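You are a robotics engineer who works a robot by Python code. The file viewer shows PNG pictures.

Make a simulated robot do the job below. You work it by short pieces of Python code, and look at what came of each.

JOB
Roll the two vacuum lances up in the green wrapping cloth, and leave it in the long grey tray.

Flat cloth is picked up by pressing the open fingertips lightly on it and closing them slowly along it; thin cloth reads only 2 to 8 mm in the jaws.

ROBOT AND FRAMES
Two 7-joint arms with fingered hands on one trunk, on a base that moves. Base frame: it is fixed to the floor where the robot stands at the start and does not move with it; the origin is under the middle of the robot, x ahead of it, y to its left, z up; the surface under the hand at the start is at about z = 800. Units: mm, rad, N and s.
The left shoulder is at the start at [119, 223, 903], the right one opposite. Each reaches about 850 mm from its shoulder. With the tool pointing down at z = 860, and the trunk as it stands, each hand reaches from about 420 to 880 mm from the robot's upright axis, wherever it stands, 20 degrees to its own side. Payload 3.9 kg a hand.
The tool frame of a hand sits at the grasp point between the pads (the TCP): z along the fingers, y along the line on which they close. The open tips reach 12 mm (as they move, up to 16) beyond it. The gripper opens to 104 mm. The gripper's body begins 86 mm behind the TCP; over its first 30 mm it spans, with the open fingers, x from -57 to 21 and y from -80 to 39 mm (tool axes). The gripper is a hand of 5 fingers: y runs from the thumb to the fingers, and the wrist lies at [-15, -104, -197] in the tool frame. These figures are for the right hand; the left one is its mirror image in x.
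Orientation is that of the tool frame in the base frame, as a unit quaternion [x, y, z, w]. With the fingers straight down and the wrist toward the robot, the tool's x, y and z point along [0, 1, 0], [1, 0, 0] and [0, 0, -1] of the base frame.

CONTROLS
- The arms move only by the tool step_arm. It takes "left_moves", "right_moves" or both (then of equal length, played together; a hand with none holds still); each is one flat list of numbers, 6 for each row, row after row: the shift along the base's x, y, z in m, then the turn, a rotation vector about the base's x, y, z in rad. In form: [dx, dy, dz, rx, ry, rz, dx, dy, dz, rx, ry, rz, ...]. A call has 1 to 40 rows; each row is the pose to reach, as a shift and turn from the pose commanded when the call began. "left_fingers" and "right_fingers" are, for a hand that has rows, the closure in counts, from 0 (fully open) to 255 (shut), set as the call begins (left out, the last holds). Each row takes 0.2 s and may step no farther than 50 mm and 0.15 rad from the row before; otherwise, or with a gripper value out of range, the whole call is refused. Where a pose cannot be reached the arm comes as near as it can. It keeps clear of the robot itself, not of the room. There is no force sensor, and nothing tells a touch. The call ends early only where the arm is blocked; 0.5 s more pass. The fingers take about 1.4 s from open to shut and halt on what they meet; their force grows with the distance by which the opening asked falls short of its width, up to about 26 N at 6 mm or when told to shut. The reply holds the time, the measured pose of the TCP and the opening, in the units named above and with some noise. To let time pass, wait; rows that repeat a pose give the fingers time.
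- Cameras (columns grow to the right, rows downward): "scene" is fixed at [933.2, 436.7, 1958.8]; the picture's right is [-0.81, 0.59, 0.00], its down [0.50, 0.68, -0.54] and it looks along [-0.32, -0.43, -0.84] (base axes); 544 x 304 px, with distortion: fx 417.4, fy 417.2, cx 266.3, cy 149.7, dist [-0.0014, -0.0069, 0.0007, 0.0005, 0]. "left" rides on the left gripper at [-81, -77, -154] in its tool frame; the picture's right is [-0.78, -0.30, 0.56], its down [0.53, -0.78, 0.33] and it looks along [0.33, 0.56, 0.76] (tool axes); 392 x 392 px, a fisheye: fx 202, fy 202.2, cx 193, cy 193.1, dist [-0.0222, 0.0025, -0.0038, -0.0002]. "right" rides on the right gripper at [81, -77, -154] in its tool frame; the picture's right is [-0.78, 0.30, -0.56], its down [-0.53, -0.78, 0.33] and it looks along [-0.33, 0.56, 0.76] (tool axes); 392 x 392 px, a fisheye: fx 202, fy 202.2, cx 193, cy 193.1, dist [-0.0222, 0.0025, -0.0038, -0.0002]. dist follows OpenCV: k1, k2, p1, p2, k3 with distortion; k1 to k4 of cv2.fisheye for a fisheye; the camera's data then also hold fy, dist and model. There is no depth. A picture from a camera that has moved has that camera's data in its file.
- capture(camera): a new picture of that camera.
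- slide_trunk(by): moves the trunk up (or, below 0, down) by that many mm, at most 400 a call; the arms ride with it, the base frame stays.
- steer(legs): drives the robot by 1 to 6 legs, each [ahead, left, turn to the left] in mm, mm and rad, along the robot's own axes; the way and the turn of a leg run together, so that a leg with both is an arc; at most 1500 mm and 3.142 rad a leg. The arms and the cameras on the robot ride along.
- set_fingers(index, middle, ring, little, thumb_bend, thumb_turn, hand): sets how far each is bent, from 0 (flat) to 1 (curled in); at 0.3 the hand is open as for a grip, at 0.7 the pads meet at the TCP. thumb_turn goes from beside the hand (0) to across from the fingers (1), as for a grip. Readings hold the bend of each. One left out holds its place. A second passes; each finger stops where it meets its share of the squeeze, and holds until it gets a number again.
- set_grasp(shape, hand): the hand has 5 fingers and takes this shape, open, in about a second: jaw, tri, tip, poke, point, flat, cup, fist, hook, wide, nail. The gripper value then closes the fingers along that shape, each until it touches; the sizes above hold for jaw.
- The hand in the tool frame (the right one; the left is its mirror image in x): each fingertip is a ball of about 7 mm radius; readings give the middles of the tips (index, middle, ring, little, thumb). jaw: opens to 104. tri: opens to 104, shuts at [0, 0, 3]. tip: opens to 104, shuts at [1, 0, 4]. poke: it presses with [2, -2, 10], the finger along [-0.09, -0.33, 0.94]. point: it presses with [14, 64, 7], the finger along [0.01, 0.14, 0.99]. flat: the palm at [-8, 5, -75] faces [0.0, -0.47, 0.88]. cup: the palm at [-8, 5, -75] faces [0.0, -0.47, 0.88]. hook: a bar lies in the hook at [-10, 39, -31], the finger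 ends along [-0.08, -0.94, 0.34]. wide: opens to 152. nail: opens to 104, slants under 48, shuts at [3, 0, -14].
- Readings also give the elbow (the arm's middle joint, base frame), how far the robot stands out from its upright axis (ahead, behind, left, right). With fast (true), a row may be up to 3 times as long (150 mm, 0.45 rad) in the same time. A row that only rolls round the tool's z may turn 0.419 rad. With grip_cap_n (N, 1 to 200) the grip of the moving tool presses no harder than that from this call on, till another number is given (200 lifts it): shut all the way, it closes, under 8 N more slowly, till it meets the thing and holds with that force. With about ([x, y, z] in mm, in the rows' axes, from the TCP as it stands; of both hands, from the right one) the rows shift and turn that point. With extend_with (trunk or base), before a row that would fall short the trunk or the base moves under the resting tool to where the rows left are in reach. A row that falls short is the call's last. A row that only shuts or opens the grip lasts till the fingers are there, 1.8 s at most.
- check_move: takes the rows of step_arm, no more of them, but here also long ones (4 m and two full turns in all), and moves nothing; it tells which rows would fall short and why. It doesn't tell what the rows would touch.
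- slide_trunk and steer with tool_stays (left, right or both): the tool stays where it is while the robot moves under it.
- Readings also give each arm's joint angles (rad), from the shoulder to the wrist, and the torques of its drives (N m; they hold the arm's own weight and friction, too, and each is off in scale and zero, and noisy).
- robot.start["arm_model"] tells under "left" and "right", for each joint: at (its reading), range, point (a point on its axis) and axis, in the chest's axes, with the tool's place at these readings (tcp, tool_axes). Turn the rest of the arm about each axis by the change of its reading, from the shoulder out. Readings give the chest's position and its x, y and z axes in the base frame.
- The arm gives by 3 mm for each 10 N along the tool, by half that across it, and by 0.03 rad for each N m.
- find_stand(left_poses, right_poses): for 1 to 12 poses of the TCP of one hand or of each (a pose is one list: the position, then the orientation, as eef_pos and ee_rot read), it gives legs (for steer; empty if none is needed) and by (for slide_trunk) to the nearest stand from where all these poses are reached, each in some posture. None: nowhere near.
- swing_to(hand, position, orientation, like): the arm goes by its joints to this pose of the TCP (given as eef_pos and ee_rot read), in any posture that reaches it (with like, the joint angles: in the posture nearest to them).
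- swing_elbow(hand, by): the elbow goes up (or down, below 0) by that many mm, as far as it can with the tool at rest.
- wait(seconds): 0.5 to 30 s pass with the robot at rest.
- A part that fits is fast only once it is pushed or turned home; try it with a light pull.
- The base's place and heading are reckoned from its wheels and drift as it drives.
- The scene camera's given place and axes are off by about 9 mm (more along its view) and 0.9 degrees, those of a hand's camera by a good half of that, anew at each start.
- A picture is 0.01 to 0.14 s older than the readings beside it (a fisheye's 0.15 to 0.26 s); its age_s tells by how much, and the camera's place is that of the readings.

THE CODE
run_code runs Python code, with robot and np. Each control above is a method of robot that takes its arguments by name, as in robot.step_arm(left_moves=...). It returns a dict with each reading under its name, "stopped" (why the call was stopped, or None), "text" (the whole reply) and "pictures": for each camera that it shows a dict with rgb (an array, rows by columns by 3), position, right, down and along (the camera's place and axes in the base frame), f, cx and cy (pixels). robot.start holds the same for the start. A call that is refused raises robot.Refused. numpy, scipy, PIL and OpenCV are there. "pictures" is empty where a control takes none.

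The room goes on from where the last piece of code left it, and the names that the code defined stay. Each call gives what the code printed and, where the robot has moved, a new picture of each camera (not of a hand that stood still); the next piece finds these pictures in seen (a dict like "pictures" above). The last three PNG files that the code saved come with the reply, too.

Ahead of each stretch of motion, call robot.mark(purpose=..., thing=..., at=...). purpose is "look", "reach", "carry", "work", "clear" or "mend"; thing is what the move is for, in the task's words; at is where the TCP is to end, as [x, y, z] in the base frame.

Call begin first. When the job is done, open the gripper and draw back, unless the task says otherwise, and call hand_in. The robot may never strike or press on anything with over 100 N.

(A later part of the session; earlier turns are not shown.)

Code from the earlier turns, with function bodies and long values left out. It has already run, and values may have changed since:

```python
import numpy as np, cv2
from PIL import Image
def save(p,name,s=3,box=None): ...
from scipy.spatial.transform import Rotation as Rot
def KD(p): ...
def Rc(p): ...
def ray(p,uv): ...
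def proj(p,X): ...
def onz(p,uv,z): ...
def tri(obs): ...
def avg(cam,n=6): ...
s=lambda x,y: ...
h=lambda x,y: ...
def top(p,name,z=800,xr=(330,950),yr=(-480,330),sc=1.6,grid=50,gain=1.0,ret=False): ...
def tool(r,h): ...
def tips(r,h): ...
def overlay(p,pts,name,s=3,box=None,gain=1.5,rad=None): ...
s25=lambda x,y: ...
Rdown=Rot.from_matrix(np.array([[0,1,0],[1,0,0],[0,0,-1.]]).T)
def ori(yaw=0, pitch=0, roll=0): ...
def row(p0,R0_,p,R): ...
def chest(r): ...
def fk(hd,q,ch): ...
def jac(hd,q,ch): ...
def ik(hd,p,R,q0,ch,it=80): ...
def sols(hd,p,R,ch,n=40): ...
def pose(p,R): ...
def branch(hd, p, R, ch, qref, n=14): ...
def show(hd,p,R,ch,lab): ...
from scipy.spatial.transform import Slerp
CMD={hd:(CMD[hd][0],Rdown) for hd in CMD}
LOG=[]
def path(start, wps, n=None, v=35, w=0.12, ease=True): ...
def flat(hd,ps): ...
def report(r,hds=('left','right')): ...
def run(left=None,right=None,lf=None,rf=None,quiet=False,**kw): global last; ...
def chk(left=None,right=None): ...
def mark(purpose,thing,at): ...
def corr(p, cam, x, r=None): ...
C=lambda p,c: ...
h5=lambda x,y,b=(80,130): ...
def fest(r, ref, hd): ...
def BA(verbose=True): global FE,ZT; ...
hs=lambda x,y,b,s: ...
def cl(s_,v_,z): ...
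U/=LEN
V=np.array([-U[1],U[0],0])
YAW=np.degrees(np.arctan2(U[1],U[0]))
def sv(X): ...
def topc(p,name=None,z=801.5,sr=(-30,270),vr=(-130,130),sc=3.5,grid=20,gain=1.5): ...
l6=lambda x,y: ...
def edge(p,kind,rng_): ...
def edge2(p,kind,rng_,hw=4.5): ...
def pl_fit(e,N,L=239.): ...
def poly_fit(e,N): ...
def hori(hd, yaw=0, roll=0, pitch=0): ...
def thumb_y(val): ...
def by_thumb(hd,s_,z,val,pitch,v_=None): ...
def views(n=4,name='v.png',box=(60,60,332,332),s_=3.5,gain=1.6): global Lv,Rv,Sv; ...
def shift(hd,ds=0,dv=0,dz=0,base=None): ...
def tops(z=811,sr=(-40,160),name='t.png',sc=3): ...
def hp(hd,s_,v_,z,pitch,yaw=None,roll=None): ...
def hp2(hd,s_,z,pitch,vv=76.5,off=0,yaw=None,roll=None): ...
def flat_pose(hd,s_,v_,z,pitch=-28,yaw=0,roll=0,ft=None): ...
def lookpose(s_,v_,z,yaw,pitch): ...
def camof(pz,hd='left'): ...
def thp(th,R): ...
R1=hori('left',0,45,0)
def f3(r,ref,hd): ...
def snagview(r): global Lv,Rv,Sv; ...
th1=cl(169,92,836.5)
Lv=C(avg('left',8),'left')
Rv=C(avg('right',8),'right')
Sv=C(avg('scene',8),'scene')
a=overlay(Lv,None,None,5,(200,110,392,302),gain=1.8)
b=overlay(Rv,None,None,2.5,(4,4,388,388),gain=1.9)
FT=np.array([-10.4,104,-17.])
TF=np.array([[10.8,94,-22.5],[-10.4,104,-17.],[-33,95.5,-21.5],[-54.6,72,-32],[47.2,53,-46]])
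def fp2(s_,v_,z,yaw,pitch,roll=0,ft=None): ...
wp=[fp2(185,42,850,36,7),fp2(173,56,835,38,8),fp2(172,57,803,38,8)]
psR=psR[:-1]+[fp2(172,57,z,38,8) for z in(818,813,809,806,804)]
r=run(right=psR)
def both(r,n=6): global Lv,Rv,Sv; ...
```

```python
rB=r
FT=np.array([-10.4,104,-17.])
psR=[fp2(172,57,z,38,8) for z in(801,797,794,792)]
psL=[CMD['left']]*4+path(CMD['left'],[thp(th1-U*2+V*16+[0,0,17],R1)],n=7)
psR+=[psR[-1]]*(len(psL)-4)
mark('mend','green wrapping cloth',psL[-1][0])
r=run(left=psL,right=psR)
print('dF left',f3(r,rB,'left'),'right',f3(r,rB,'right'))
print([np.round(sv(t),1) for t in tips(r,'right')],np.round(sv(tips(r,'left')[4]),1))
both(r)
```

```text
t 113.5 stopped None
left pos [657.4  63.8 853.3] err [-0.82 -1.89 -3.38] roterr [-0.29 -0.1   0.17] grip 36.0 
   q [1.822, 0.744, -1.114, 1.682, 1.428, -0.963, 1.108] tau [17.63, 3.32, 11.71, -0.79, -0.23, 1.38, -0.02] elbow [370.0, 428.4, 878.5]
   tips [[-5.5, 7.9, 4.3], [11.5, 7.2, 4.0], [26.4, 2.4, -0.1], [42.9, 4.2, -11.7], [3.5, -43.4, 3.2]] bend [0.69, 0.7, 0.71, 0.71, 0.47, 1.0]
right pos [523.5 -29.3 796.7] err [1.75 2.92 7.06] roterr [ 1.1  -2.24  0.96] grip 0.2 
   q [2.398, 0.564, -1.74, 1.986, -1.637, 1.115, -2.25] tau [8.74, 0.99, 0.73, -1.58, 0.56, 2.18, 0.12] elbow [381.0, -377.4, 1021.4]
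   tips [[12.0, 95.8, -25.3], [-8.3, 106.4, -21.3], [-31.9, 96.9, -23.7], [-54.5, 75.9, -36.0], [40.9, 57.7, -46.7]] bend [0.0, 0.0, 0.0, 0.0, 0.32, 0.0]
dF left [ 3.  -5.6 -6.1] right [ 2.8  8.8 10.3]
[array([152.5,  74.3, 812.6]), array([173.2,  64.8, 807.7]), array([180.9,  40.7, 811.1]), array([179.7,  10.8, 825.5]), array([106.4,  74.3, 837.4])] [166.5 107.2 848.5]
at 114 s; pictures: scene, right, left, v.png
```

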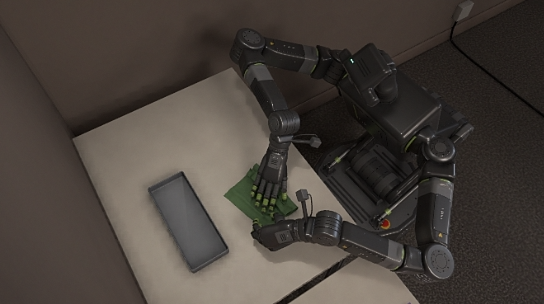

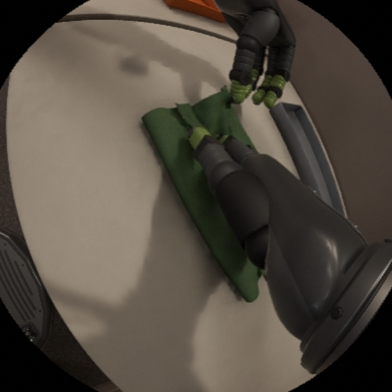

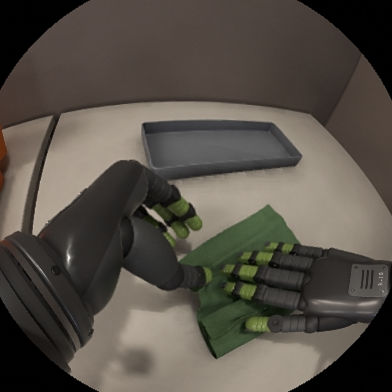

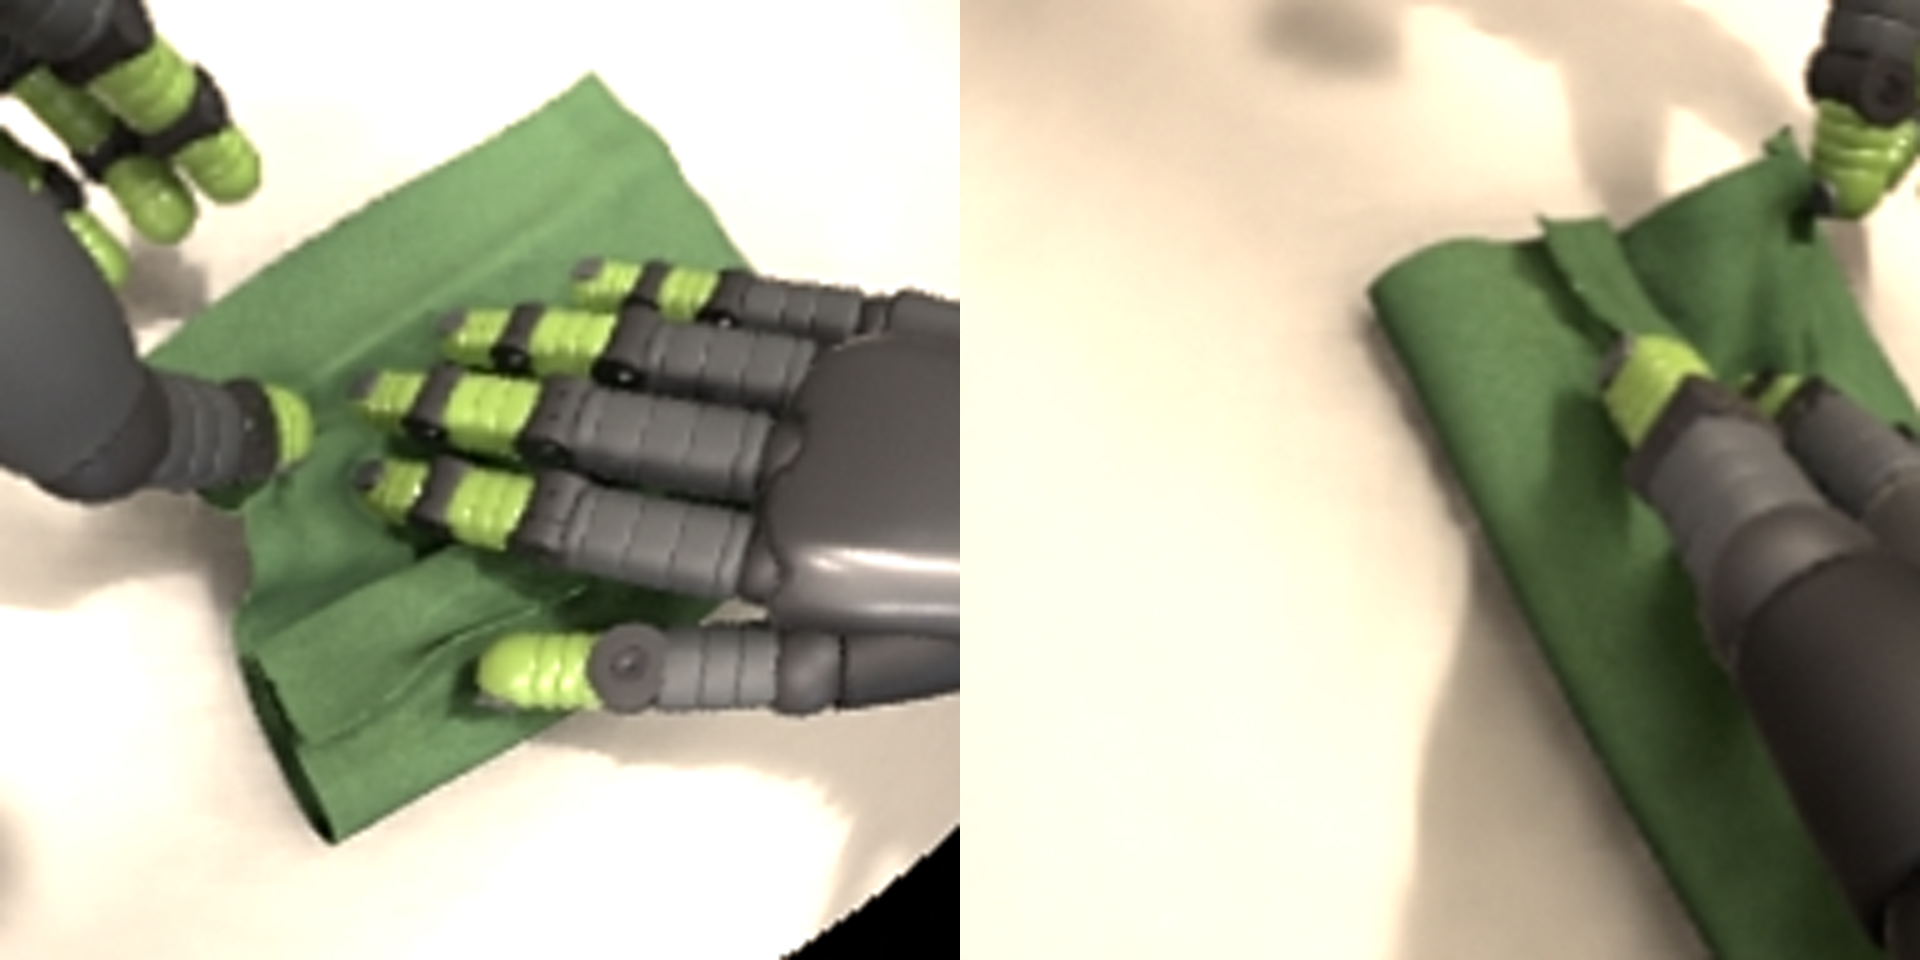

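```python
Lv=C(avg('left',24),'left');Rv=C(avg('right',24),'right');Sv=C(avg('scene',12),'scene')
th=tips(r,'left')[4]
u=proj(Lv,th[None])[0]; a=overlay(Lv,None,None,16,(int(u[0])-28,int(u[1])-25,int(u[0])+32,int(u[1])+35),gain=2.2)
u=proj(Rv,th[None])[0]; print(u)
b=overlay(Rv,None,None,16,(int(u[0])-33,int(u[1])-20,int(u[0])+27,int(u[1])+40),gain=3.0)
Image.fromarray(np.hstack([a,b])).save('v.png')
Image.fromarray(overlay(Sv,None,None,10,(200,145,320,245),gain=1.3)).save('s.png')
```

```text
[237.56  97.33]
at 114 s; pictures: v.png, s.png
```

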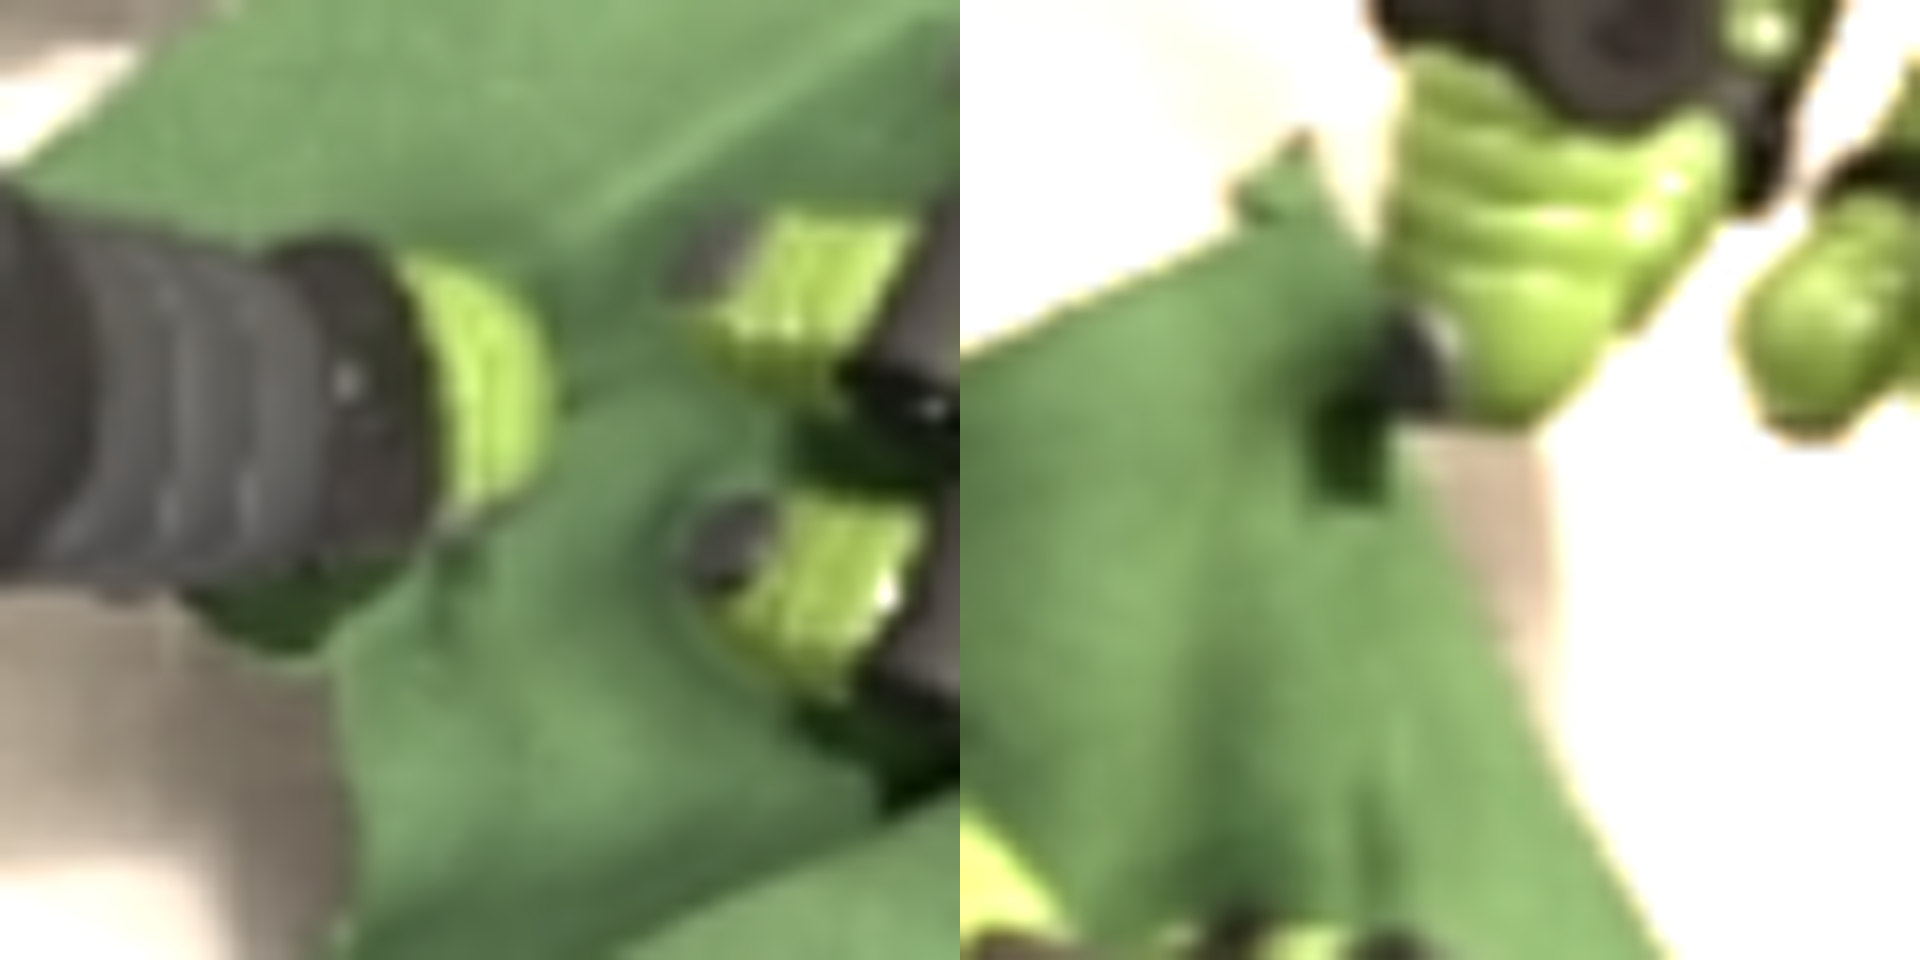

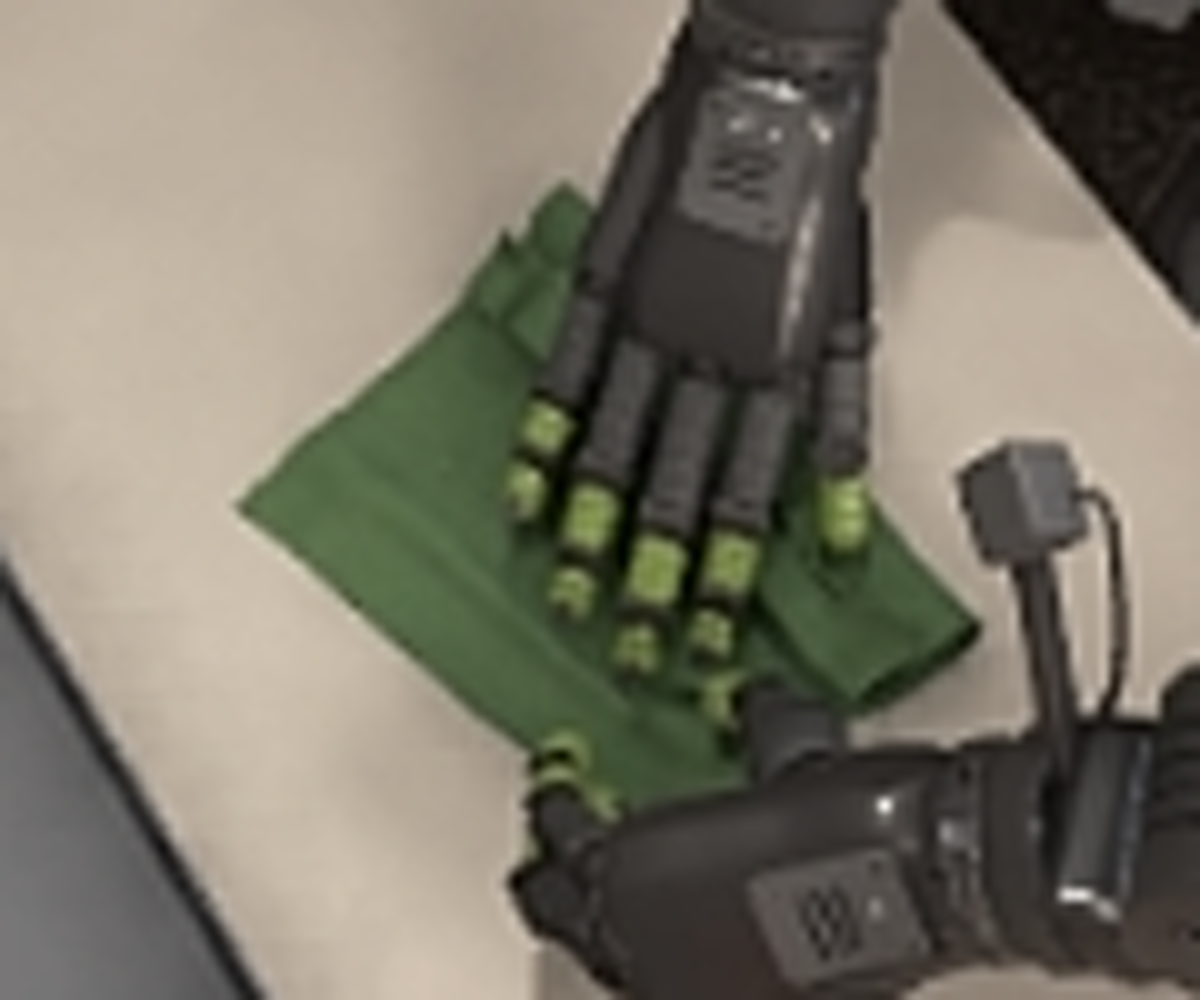

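```python
NAIL=np.array([3.5,-50,10.7])
pin=cl(173,65,801.5)
p0,Q0=CMD['left']; n0=p0+Q0.apply(NAIL); d0=np.array(sv(n0))-np.array(sv(pin)); print(np.round(sv(n0),1),d0,np.linalg.norm(d0))
r0=np.hypot(d0[1],d0[2]); ph0=np.arctan2(d0[2],d0[1])
R2=hori('left',-12,-6,1); sl=Slerp([0,1],Rot.concatenate([Q0,R2]))
uu=np.array([.03,.09,.17,.27,.38,.49,.6,.71,.81,.9,.96,1,1,1,1])
ex=np.r_[uu[:12]*5,7,9,10]
psL=[]
for u,e in zip(uu,ex):
    ph=ph0+(np.radians(7.5)-ph0)*u; rr=r0+e
    n=cl(sv(n0)[0]+2*u,65+rr*np.cos(ph),801.5+rr*np.sin(ph)); Q=sl(u)
    psL.append((n-Q.apply(NAIL),Q))
chk(left=psL)
T=np.array(r['left_fingertips'])
for p,Q in psL[::2]:
    print(np.round(sv(p+Q.apply(NAIL))),np.round([sv(x) for x in p+Q.apply(T)]).astype(int).tolist(),'cam',np.round(sv(p+Q.apply([-81,-77,-154]))))
p,Q=CMD['right']; print('right cam',np.round(sv(p+Q.apply([81,-77,-154]))),'wrist',np.round(sv(p+Q.apply([-15,-104,-197]))),'back',np.round(sv(p+Q.apply([-15,10,-110]))))
```

```text
[160.6 104.  846.6] [-12.4   38.97  45.14] 60.91056505238946
every row is in reach
left fingertips at the last pose, as now bent (base frame): [[671.0, 93.0, 816.0], [668.0, 109.0, 818.0], [661.0, 124.0, 824.0], [661.0, 139.0, 837.0], [619.0, 96.0, 819.0]]
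[161. 105. 846.] [[219, 103, 857], [218, 116, 845], [213, 129, 838], [215, 149, 835], [167, 110, 851]] cam [ 134.  157. 1024.]
[161. 110. 842.] [[219, 108, 852], [218, 122, 842], [212, 136, 836], [214, 157, 836], [167, 115, 848]] cam [ 136.  139. 1025.]
[161. 116. 835.] [[220, 116, 843], [218, 131, 836], [212, 146, 834], [212, 166, 837], [168, 120, 842]] cam [ 140.  110. 1021.]
[162. 122. 827.] [[220, 122, 834], [218, 139, 830], [211, 153, 830], [211, 172, 837], [168, 125, 834]] cam [ 146.   79. 1008.]
[162. 126. 818.] [[221, 128, 824], [217, 144, 823], [210, 158, 826], [209, 176, 837], [169, 128, 826]] cam [153.  49. 989.]
[163. 129. 812.] [[221, 131, 816], [217, 147, 818], [210, 161, 823], [209, 176, 836], [169, 129, 819]] cam [158.  30. 970.]
[163. 131. 810.] [[221, 134, 815], [217, 150, 817], [210, 163, 823], [208, 178, 836], [169, 132, 818]] cam [160.  26. 965.]
[163. 134. 811.] [[221, 137, 815], [217, 153, 817], [210, 166, 823], [208, 181, 836], [169, 135, 818]] cam [160.  29. 966.]
right cam [-10.  30. 953.] wrist [ 32. -58. 999.] back [112.   4. 897.]
at 114 s; pictures: scene
```

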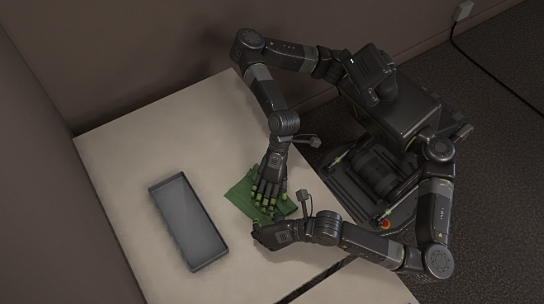

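```python
mark('mend','green wrapping cloth',psL[-1][0])
r=run(left=psL)
print('dF right',f3(r,rB,'right'))
print([np.round(sv(t),1) for t in tips(r,'right')],np.round(sv(tips(r,'left')[4]),1))
def both2(r,n=8):
    global Lv,Rv,Sv
    Lv=C(avg('left',n),'left');Rv=C(avg('right',n),'right');Sv=C(avg('scene',n),'scene')
    th=tips(r,'left')[4]
    u=proj(Lv,th[None])[0].astype(int); a=overlay(Lv,None,None,6,(u[0]-50,u[1]-80,u[0]+110,u[1]+80),gain=1.9)
    u=proj(Rv,th[None])[0].astype(int); b=overlay(Rv,None,None,8,(u[0]-90,u[1]-40,u[0]+30,u[1]+80),gain=2.3)
    Image.fromarray(np.hstack([a,b])).save('v.png')
both2(r)
```

```text
t 117.0 stopped None
left pos [661.4  93.1 820.7] err [-1.37 -3.2   0.71] roterr [-0.36 -0.21  0.61] grip 38.9 
   q [2.159, 0.419, -1.47, 1.548, 1.11, -1.632, 1.178] tau [16.69, 3.9, 6.59, -2.07, -1.48, -1.29, -0.79] elbow [421.2, 336.3, 965.4]
   tips [[-5.5, 7.9, 4.3], [11.5, 7.2, 4.0], [26.4, 2.4, -0.1], [42.9, 4.2, -11.7], [-6.7, -46.6, 2.8]] bend [0.69, 0.7, 0.71, 0.71, 0.46, 0.96]
dF right [ 4.2 11.8 10.2]
[array([152. ,  74.9, 813.2]), array([174.4,  63.7, 807.1]), array([180.6,  41.6, 811.6]), array([179.8,  11.7, 825.9]), array([105.9,  74.5, 838.1])] [167.4 120.2 817.9]
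at 117 s; pictures: scene, left, v.png
```

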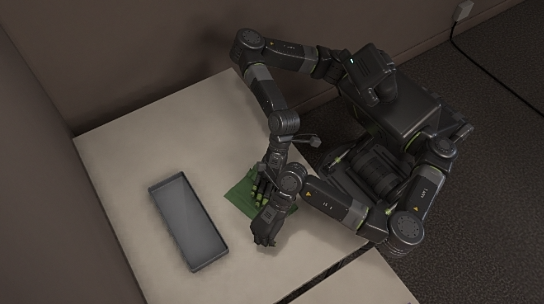

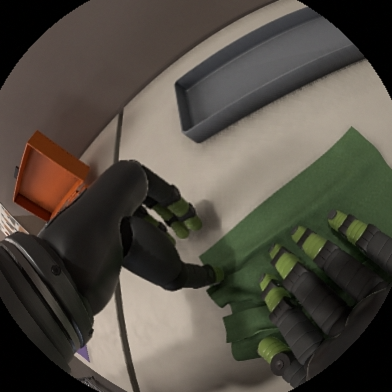

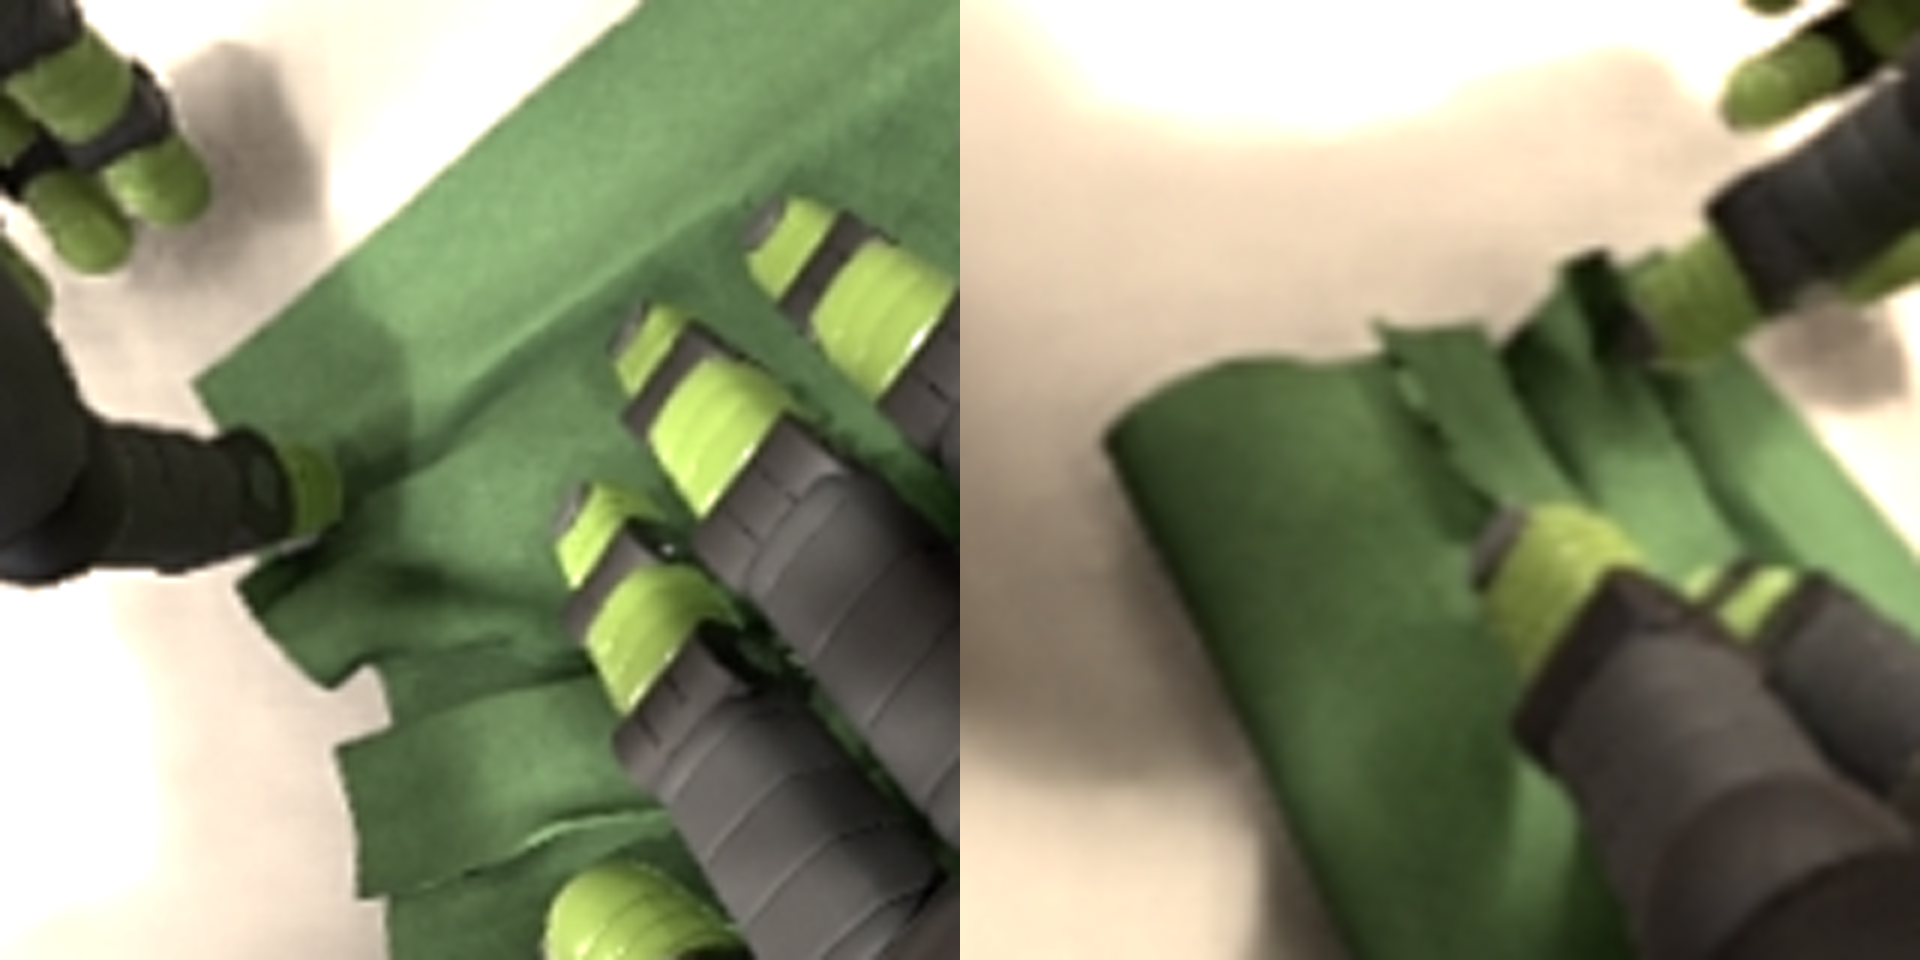

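```python
def nailpose(rr,ph,s_,Q):
    n=cl(s_,65+rr*np.cos(np.radians(ph)),801.5+rr*np.sin(np.radians(ph))); return (n-Q.apply(NAIL),Q)
R3=hori('left',0,44,-8); sl=Slerp([0,1],Rot.concatenate([R2,R3]))
uu=np.array([.02,.08,.17,.28,.4,.52,.64,.76,.87,.96,1])
rr=np.array([66,62,60,59,58,57,57,57,57,57,57])
psL=[nailpose(q,7.5+(44-7.5)*u,163-7*u,sl(u)) for u,q in zip(uu,rr)]
chk(left=psL)
for p,Q in psL[-1:]:
    print(np.round(sv(p+Q.apply(NAIL))),np.round([sv(x) for x in p+Q.apply(T)]).astype(int).tolist())
psR=path(CMD['right'],[fp2(172,54,777,38,12)],n=8); psR+=[psR[-1]]*3
mark('mend','green wrapping cloth',psL[-1][0])
r=run(left=psL,right=psR)
print('dF right',f3(r,rB,'right'),'left',f3(r,rB,'left'))
print([np.round(sv(t),1) for t in tips(r,'right')],np.round(sv(tips(r,'left')[4]),1))
both2(r)
```

```text
every row is in reach
left fingertips at the last pose, as now bent (base frame): [[658.0, 61.0, 861.0], [660.0, 73.0, 849.0], [657.0, 88.0, 840.0], [661.0, 107.0, 838.0], [605.0, 66.0, 855.0]]
[156. 106. 841.] [[212, 104, 860], [213, 116, 848], [209, 130, 840], [211, 150, 837], [162, 111, 847]]
t 119.5 stopped stopped in row 10 (right hand): the arm was blocked; the commanded pose is now the measured one
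left pos [654.1  71.1 848.8] err [ 2.2   3.03 -9.28] roterr [12.1   2.05  4.19] grip 36.9 
   q [1.913, 0.731, -1.192, 1.773, 1.215, -1.089, 1.204] tau [15.7, 2.08, 9.42, -0.87, -0.86, 0.51, -0.21] elbow [374.9, 431.2, 894.5]
   tips [[-5.5, 7.9, 4.3], [11.5, 7.2, 4.0], [26.4, 2.4, -0.1], [42.9, 4.2, -11.7], [1.2, -43.6, 2.7]] bend [0.69, 0.7, 0.71, 0.71, 0.47, 1.0]
right pos [527.9 -27.9 801.3] err [ 6.32  7.26 19.31] roterr [ 3.45 -6.92  2.38] grip 0.2 
   q [2.403, 0.564, -1.728, 1.983, -1.646, 1.115, -2.272] tau [8.83, 0.02, 1.04, -1.35, 0.8, 2.19, 0.07] elbow [381.0, -377.4, 1021.4]
   tips [[11.8, 96.7, -25.4], [-12.7, 100.6, -11.9], [-31.6, 97.9, -24.1], [-54.5, 75.9, -36.0], [40.9, 57.7, -46.7]] bend [0.0, 0.04, 0.0, 0.0, 0.32, 0.0]
t: 119.5
left_eef_pos: [654.1, 71.1, 848.8]
left_ee_rot: [0.699, 0.659, -0.167, 0.223]
left_grip_width: 36.9
left_shape: fingers
left_bend: [0.69, 0.7, 0.71, 0.71, 0.47, 1.0]
left_fingertips: [[-5.5, 7.9, 4.3], [11.5, 7.2, 4.0], [26.4, 2.4, -0.1], [42.9, 4.2, -11.7], [1.2, -43.6, 2.7]]
left_joint angles: [1.913, 0.731, -1.192, 1.773, 1.215, -1.089, 1.204]
left_joint torques: [15.7, 2.08, 9.42, -0.87, -0.86, 0.51, -0.21]
left_elbow: [374.9, 431.2, 894.5]
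right_eef_pos: [527.9, -27.9, 801.3]
right_ee_rot: [0.457, 0.889, -0.038, -0.009]
right_grip_width: 0.2
right_shape: flat
right_bend: [0.0, 0.04, 0.0, 0.0, 0.32, 0.0]
right_fingertips: [[11.8, 96.7, -25.4], [-12.7, 100.6, -11.9], [-31.6, 97.9, -24.1], [-54.5, 75.9, -36.0], [40.9, 57.7, -46.7]]
right_joint angles: [2.403, 0.564, -1.728, 1.983, -1.646, 1.115, -2.272]
right_joint torques: [8.83, 0.02, 1.04, -1.35, 0.8, 2.19, 0.07]
right_elbow: [381.0, -377.4, 1021.4]
left joints allow a turn about the tool's z of: [2.443, -2.443]
right joints allow a turn about the tool's z of: [5.76, -0.524]
trunk travel left (down, up): [-56.0, 336.0]
robot x, y, heading: [3.3, -0.7, -0.004]
stands out: [702.0, 456.0, 504.0, 447.0]
chest position: [85.4, 0.2, 918.0]
chest axes: [[0.9209, 0.0003, -0.3898], [-0.0002, 1.0, 0.0002], [0.3898, -0.0001, 0.9209]]
stopped in row 10 (right hand): the arm was blocked; the commanded pose is now the measured one
dF right [4.  9.1 9.8] left [-0.2 -4.8 -1.1]
[array([155.5,  78. , 819.1]), array([173.7,  61. , 805.8]), array([184.4,  45.6, 818.5]), array([183. ,  14.7, 832.5]), array([108. ,  76.4, 842.7])] [163.  111.6 841.9]
at 119 s; pictures: scene, right, left, v.png
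```

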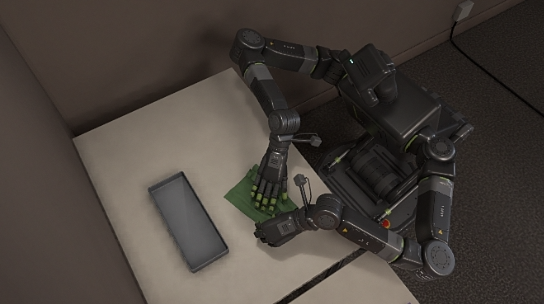

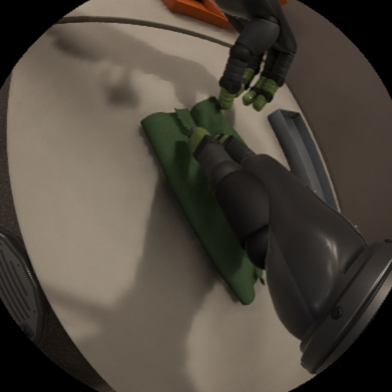

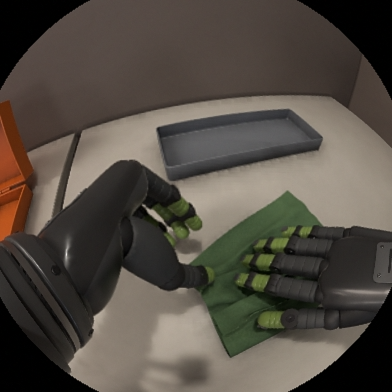

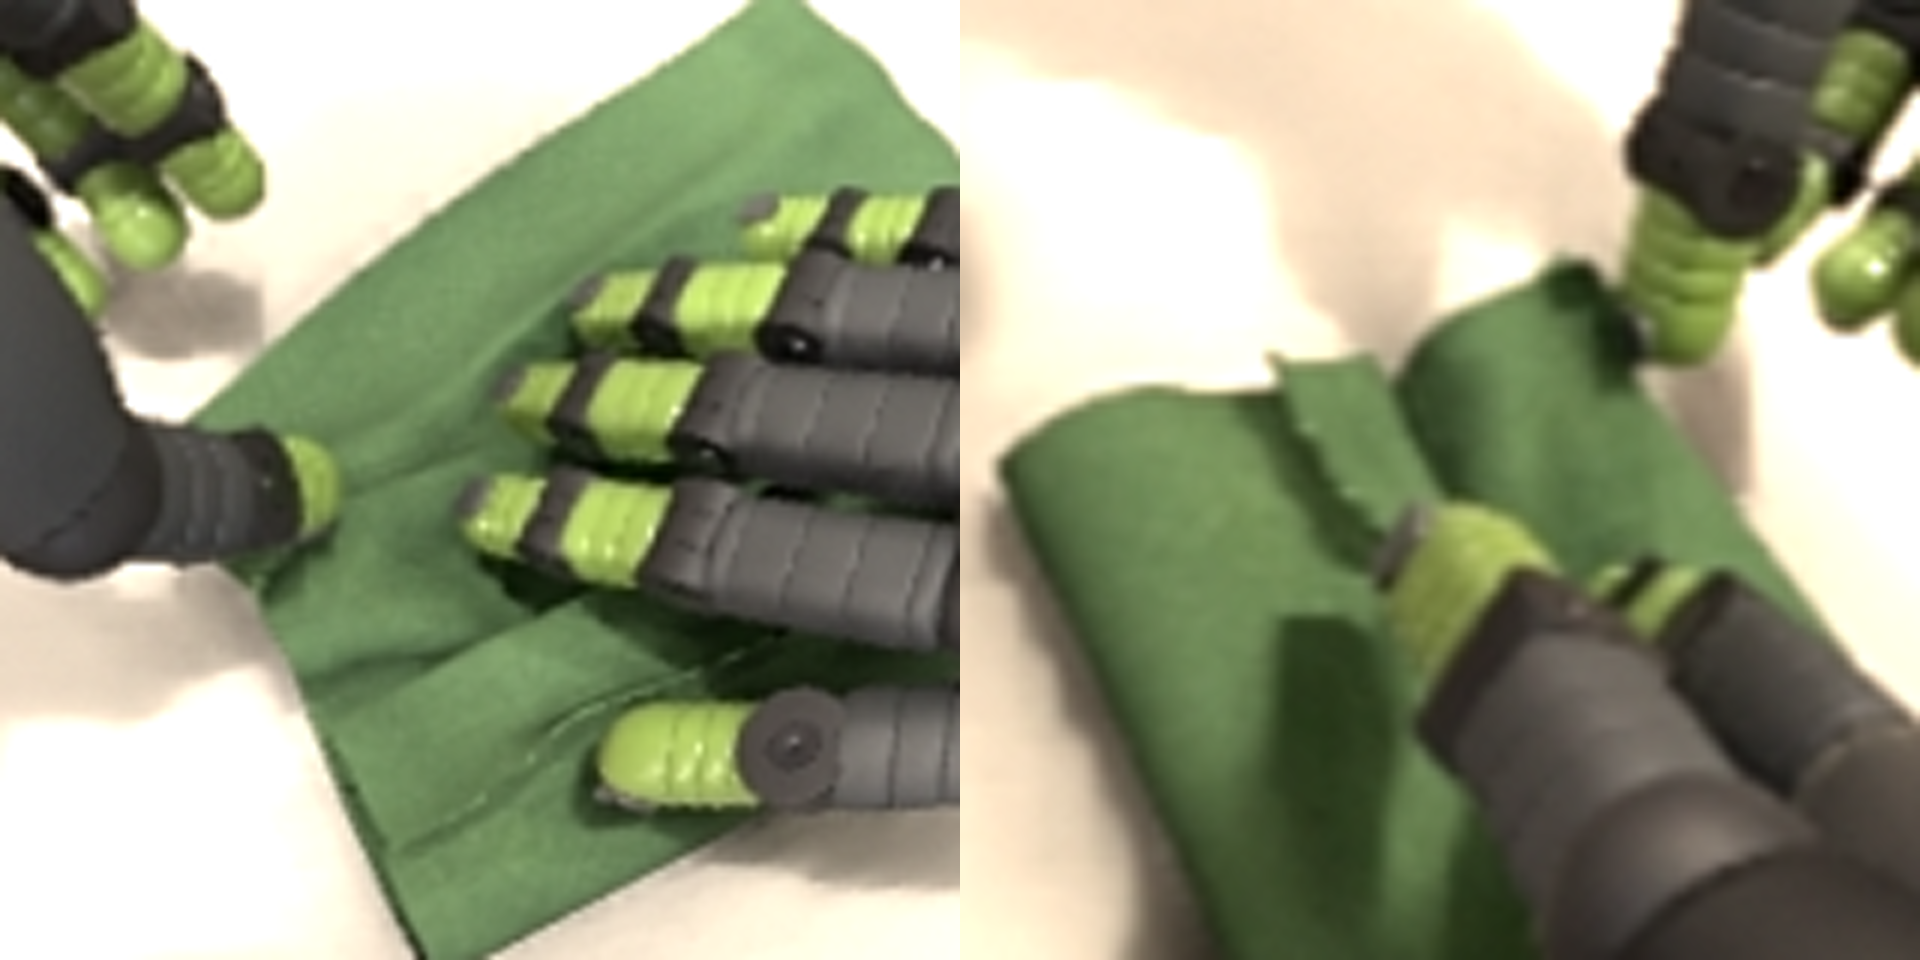

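```python
c=robot.capture(camera='scene'); print(c.keys()); print(c['text'][:1500])
```

```text
dict_keys(['stopped', 'text', 'taken', 'pictures'])
taken
at 119 s; pictures: none, as the robot has not moved
```

```python
t=robot.check_move(left_moves=[0.]*6,right_moves=[0.]*6)['text']; print(t)
print(np.round(tips(r,'left'),1).tolist()); print(np.round(tips(r,'right'),1).tolist())
Lv=C(avg('left',24),'left');Rv=C(avg('right',24),'right')
th=tips(r,'left')[4]
u=proj(Lv,th[None])[0]; a=overlay(Lv,None,None,16,(int(u[0])-28,int(u[1])-25,int(u[0])+32,int(u[1])+35),gain=2.2)
u=proj(Rv,th[None])[0]; print(u)
b=overlay(Rv,None,None,16,(int(u[0])-38,int(u[1])-22,int(u[0])+22,int(u[1])+38),gain=3.0)
Image.fromarray(np.hstack([a,b])).save('v.png')
```

```text
every row is in reach
left fingertips at the last pose, as now bent (base frame): [[662.0, 66.0, 848.0], [662.0, 80.0, 839.0], [658.0, 96.0, 834.0], [661.0, 116.0, 836.0], [611.0, 74.0, 841.0]]
right fingertips at the last pose, as now bent (base frame): [[601.0, 36.0, 808.0], [616.0, 16.0, 795.0], [626.0, 1.0, 807.0], [623.0, -30.0, 822.0], [553.0, 39.0, 834.0]]
[[661.8, 63.9, 848.8], [662.4, 78.5, 840.0], [658.5, 93.4, 835.2], [660.8, 113.5, 836.5], [611.0, 72.1, 841.9]]
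[[600.8, 39.3, 819.1], [617.5, 20.8, 805.8], [627.0, 4.6, 818.5], [623.0, -26.1, 832.5], [553.3, 41.6, 842.7]]
[226.06 104.43]
at 119 s; pictures: scene, v.png
```

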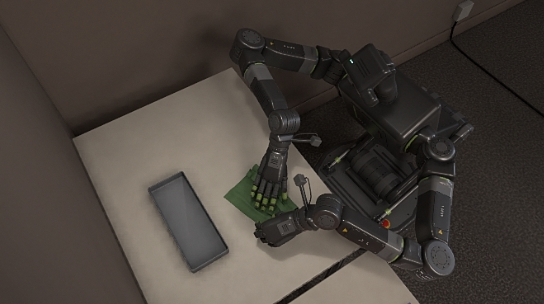

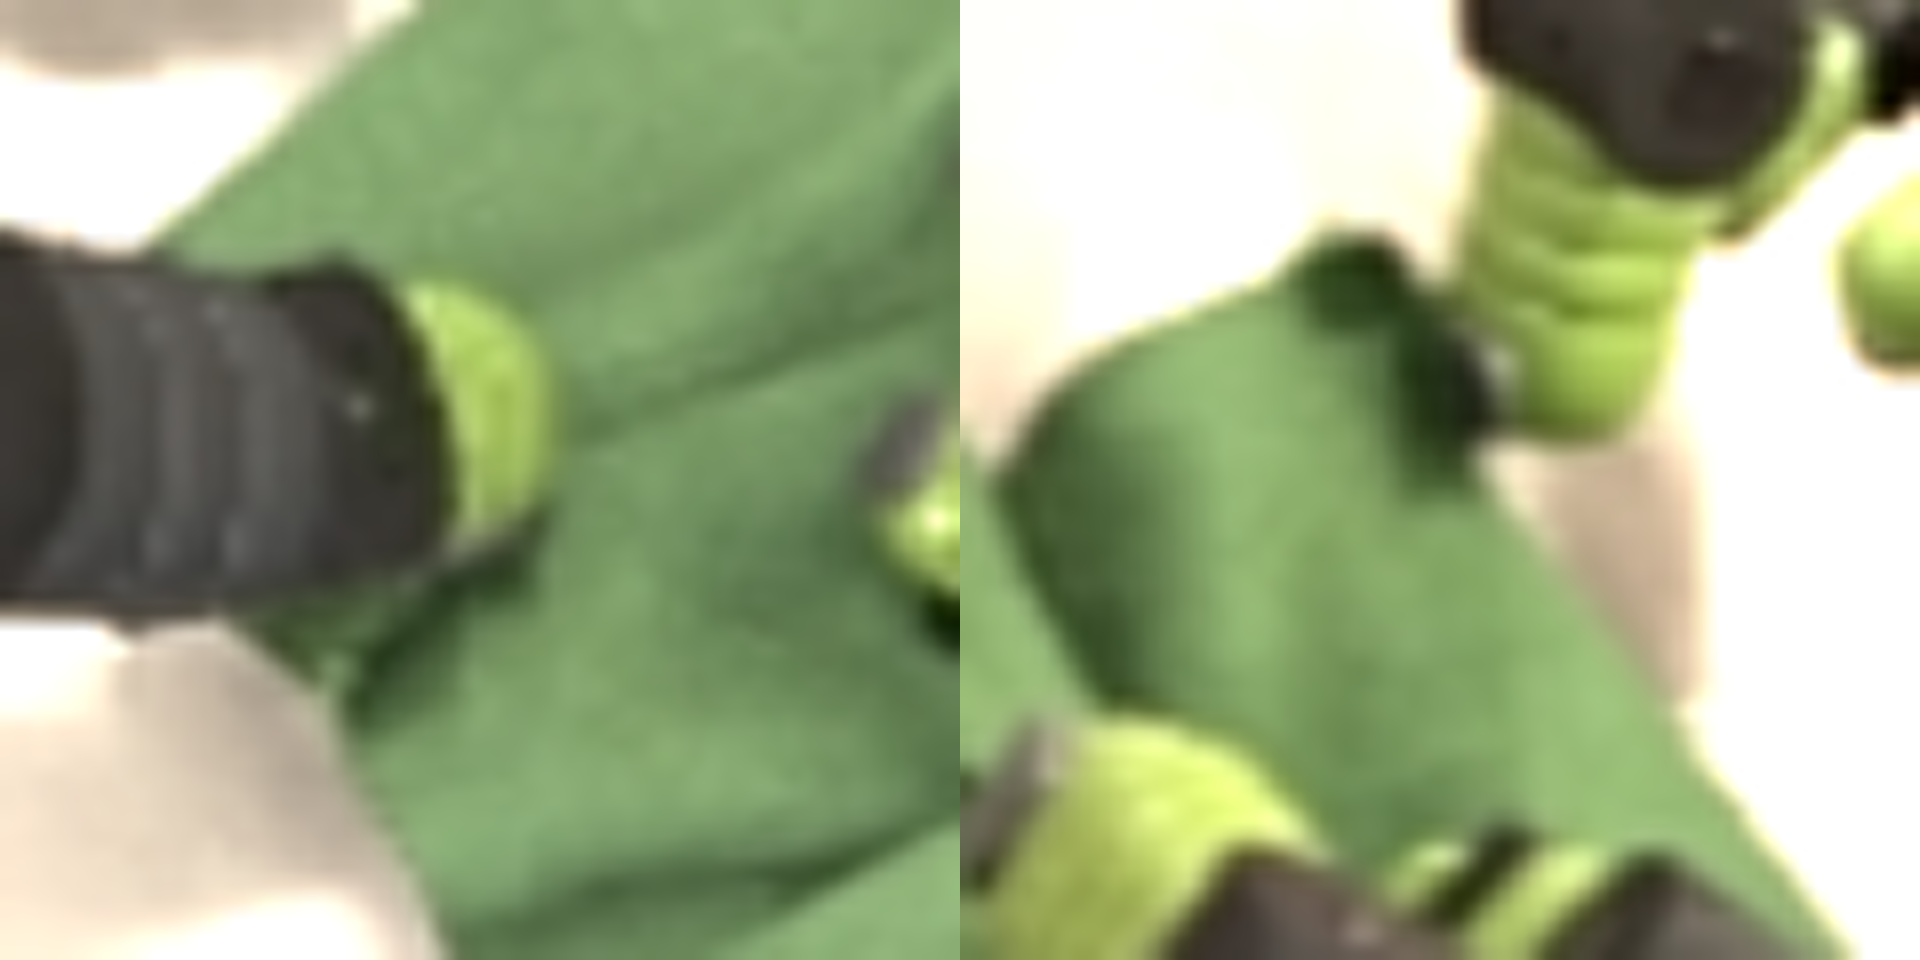

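```python
import re,json
def resync(hd,r,n=12):
    rng=np.random.default_rng(1); acc=[]
    for i in range(n):
        d=rng.uniform(-.5,.5,3)+[0,0,2]
        t=robot.check_move(**{hd+'_moves':[float(x) for x in np.r_[d/1000,0,0,0]]})['text']
        acc.append(np.array(json.loads(re.search(hd+r' fingertips.*?: (\[\[.*?\]\])',t).group(1)))-d)
    P=np.mean(acc,0); T=np.array(r[hd+'_fingertips'],float)
    Q,rs=Rot.align_vectors(P-P.mean(0),T-T.mean(0)); p=P.mean(0)-Q.apply(T.mean(0))
    print(hd,'fit',np.round(p,1),'res',round(rs,2)); return (p,Q)
cL=resync('left',r); cR=resync('right',r)
for nm,c,ps in(('L',cL,psL),('R',cR,psR)):
    print(nm,[ (round(np.linalg.norm(c[0]-p),1),round(np.degrees((c[1]*Q.inv()).magnitude()),1)) for p,Q in ps])
print('R vs start',np.round(cR[0]-fp2(172,57,792,38,8)[0],1),np.round(np.degrees((cR[1]*fp2(172,57,792,38,8)[1].inv()).as_rotvec()),1))
```

```text
left fit [654.1  73.  848. ] res 1.05
right fit [526.1 -31.2 795.4] res 1.16
L [(np.float64(34.7), np.float64(38.9)), (np.float64(30.4), np.float64(35.8)), (np.float64(25.6), np.float64(31.0)), (np.float64(20.4), np.float64(25.2)), (np.float64(14.8), np.float64(18.8)), (np.float64(9.4), np.float64(12.5)), (np.float64(4.1), np.float64(6.1)), (np.float64(1.7), np.float64(0.6)), (np.float64(6.1), np.float64(6.1)), (np.float64(9.8), np.float64(10.9)), (np.float64(11.5), np.float64(13.0))]
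R [(np.float64(7.7), np.float64(2.2)), (np.float64(8.6), np.float64(2.5)), (np.float64(9.7), np.float64(2.9)), (np.float64(10.9), np.float64(3.4)), (np.float64(12.1), np.float64(3.9)), (np.float64(13.3), np.float64(4.4)), (np.float64(14.3), np.float64(4.9)), (np.float64(14.7), np.float64(5.1)), (np.float64(14.7), np.float64(5.1)), (np.float64(14.7), np.float64(5.1)), (np.float64(14.7), np.float64(5.1))]
R vs start [4.4 1.  5.8] [-0.2 -1.   1.9]
at 119 s; pictures: scene
```

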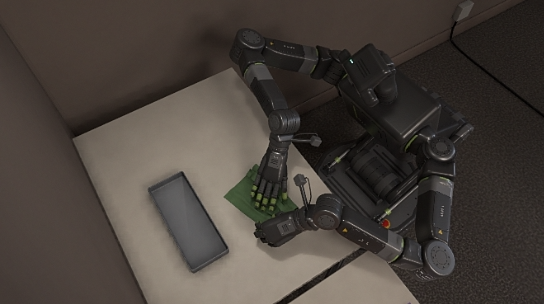

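```python
CMD['left']=cL; CMD['right']=cR
N1=np.array([2.5,-50,10.3]); N2=np.array([1,-66.5,9.5])
n0=cL[0]+cL[1].apply(N1); print(np.round(sv(n0),1))
pin=cl(173.7,61,801.5); print(np.linalg.norm(n0-pin))
for yaw_,roll_,pit_ in[(-15,35,-35),(-25,30,-30),(-35,30,-25)]:
    R4=hori('left',yaw_,roll_,pit_); n1=cl(160,117,838)
    d=R4.inv().apply(pin-n1); print(yaw_,roll_,pit_,'dist',np.round(np.linalg.norm(d),1),'dir',np.round(d/np.linalg.norm(d),2))
    sl=Slerp([0,1],Rot.concatenate([cL[1],R4]))
    uu=np.array([.04,.14,.28,.43,.58,.73,.86,.95,1]); ww=np.array([.3,.75,1,1,1,1,1,1,1])
    psL=[(n0+(n1-n0)*u-sl(u).apply(N1+(N2-N1)*w),sl(u)) for u,w in zip(uu,ww)]
    chk(left=psL); p,Q=psL[-1]
    print('cam',np.round(sv(p+Q.apply([-81,-77,-154]))),'wrist',np.round(p+Q.apply([15,-104,-197])))
```

```text
[157.2 110.4 833.5]
61.143867208355466
-15 35 -35 dist 68.2 dir [-0.3  -0.35  0.89]
every row is in reach
left fingertips at the last pose, as now bent (base frame): [[664.0, 90.0, 886.0], [667.0, 103.0, 876.0], [665.0, 117.0, 866.0], [663.0, 137.0, 865.0], [623.0, 86.0, 854.0]]
cam [ 42. 140. 976.] wrist [469. 205. 930.]
-25 30 -30 dist 68.2 dir [-0.33 -0.43  0.84]
every row is in reach
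left fingertips at the last pose, as now bent (base frame): [[666.0, 102.0, 879.0], [666.0, 115.0, 869.0], [659.0, 127.0, 859.0], [654.0, 147.0, 858.0], [623.0, 89.0, 852.0]]
cam [ 57. 122. 989.] wrist [459. 179. 945.]
-35 30 -25 dist 68.2 dir [-0.28 -0.51  0.82]
every row is in reach
left fingertips at the last pose, as now bent (base frame): [[665.0, 113.0, 872.0], [661.0, 125.0, 860.0], [652.0, 136.0, 851.0], [644.0, 154.0, 849.0], [622.0, 92.0, 850.0]]
cam [ 69. 120. 997.] wrist [454. 164. 953.]
at 119 s; pictures: scene
```

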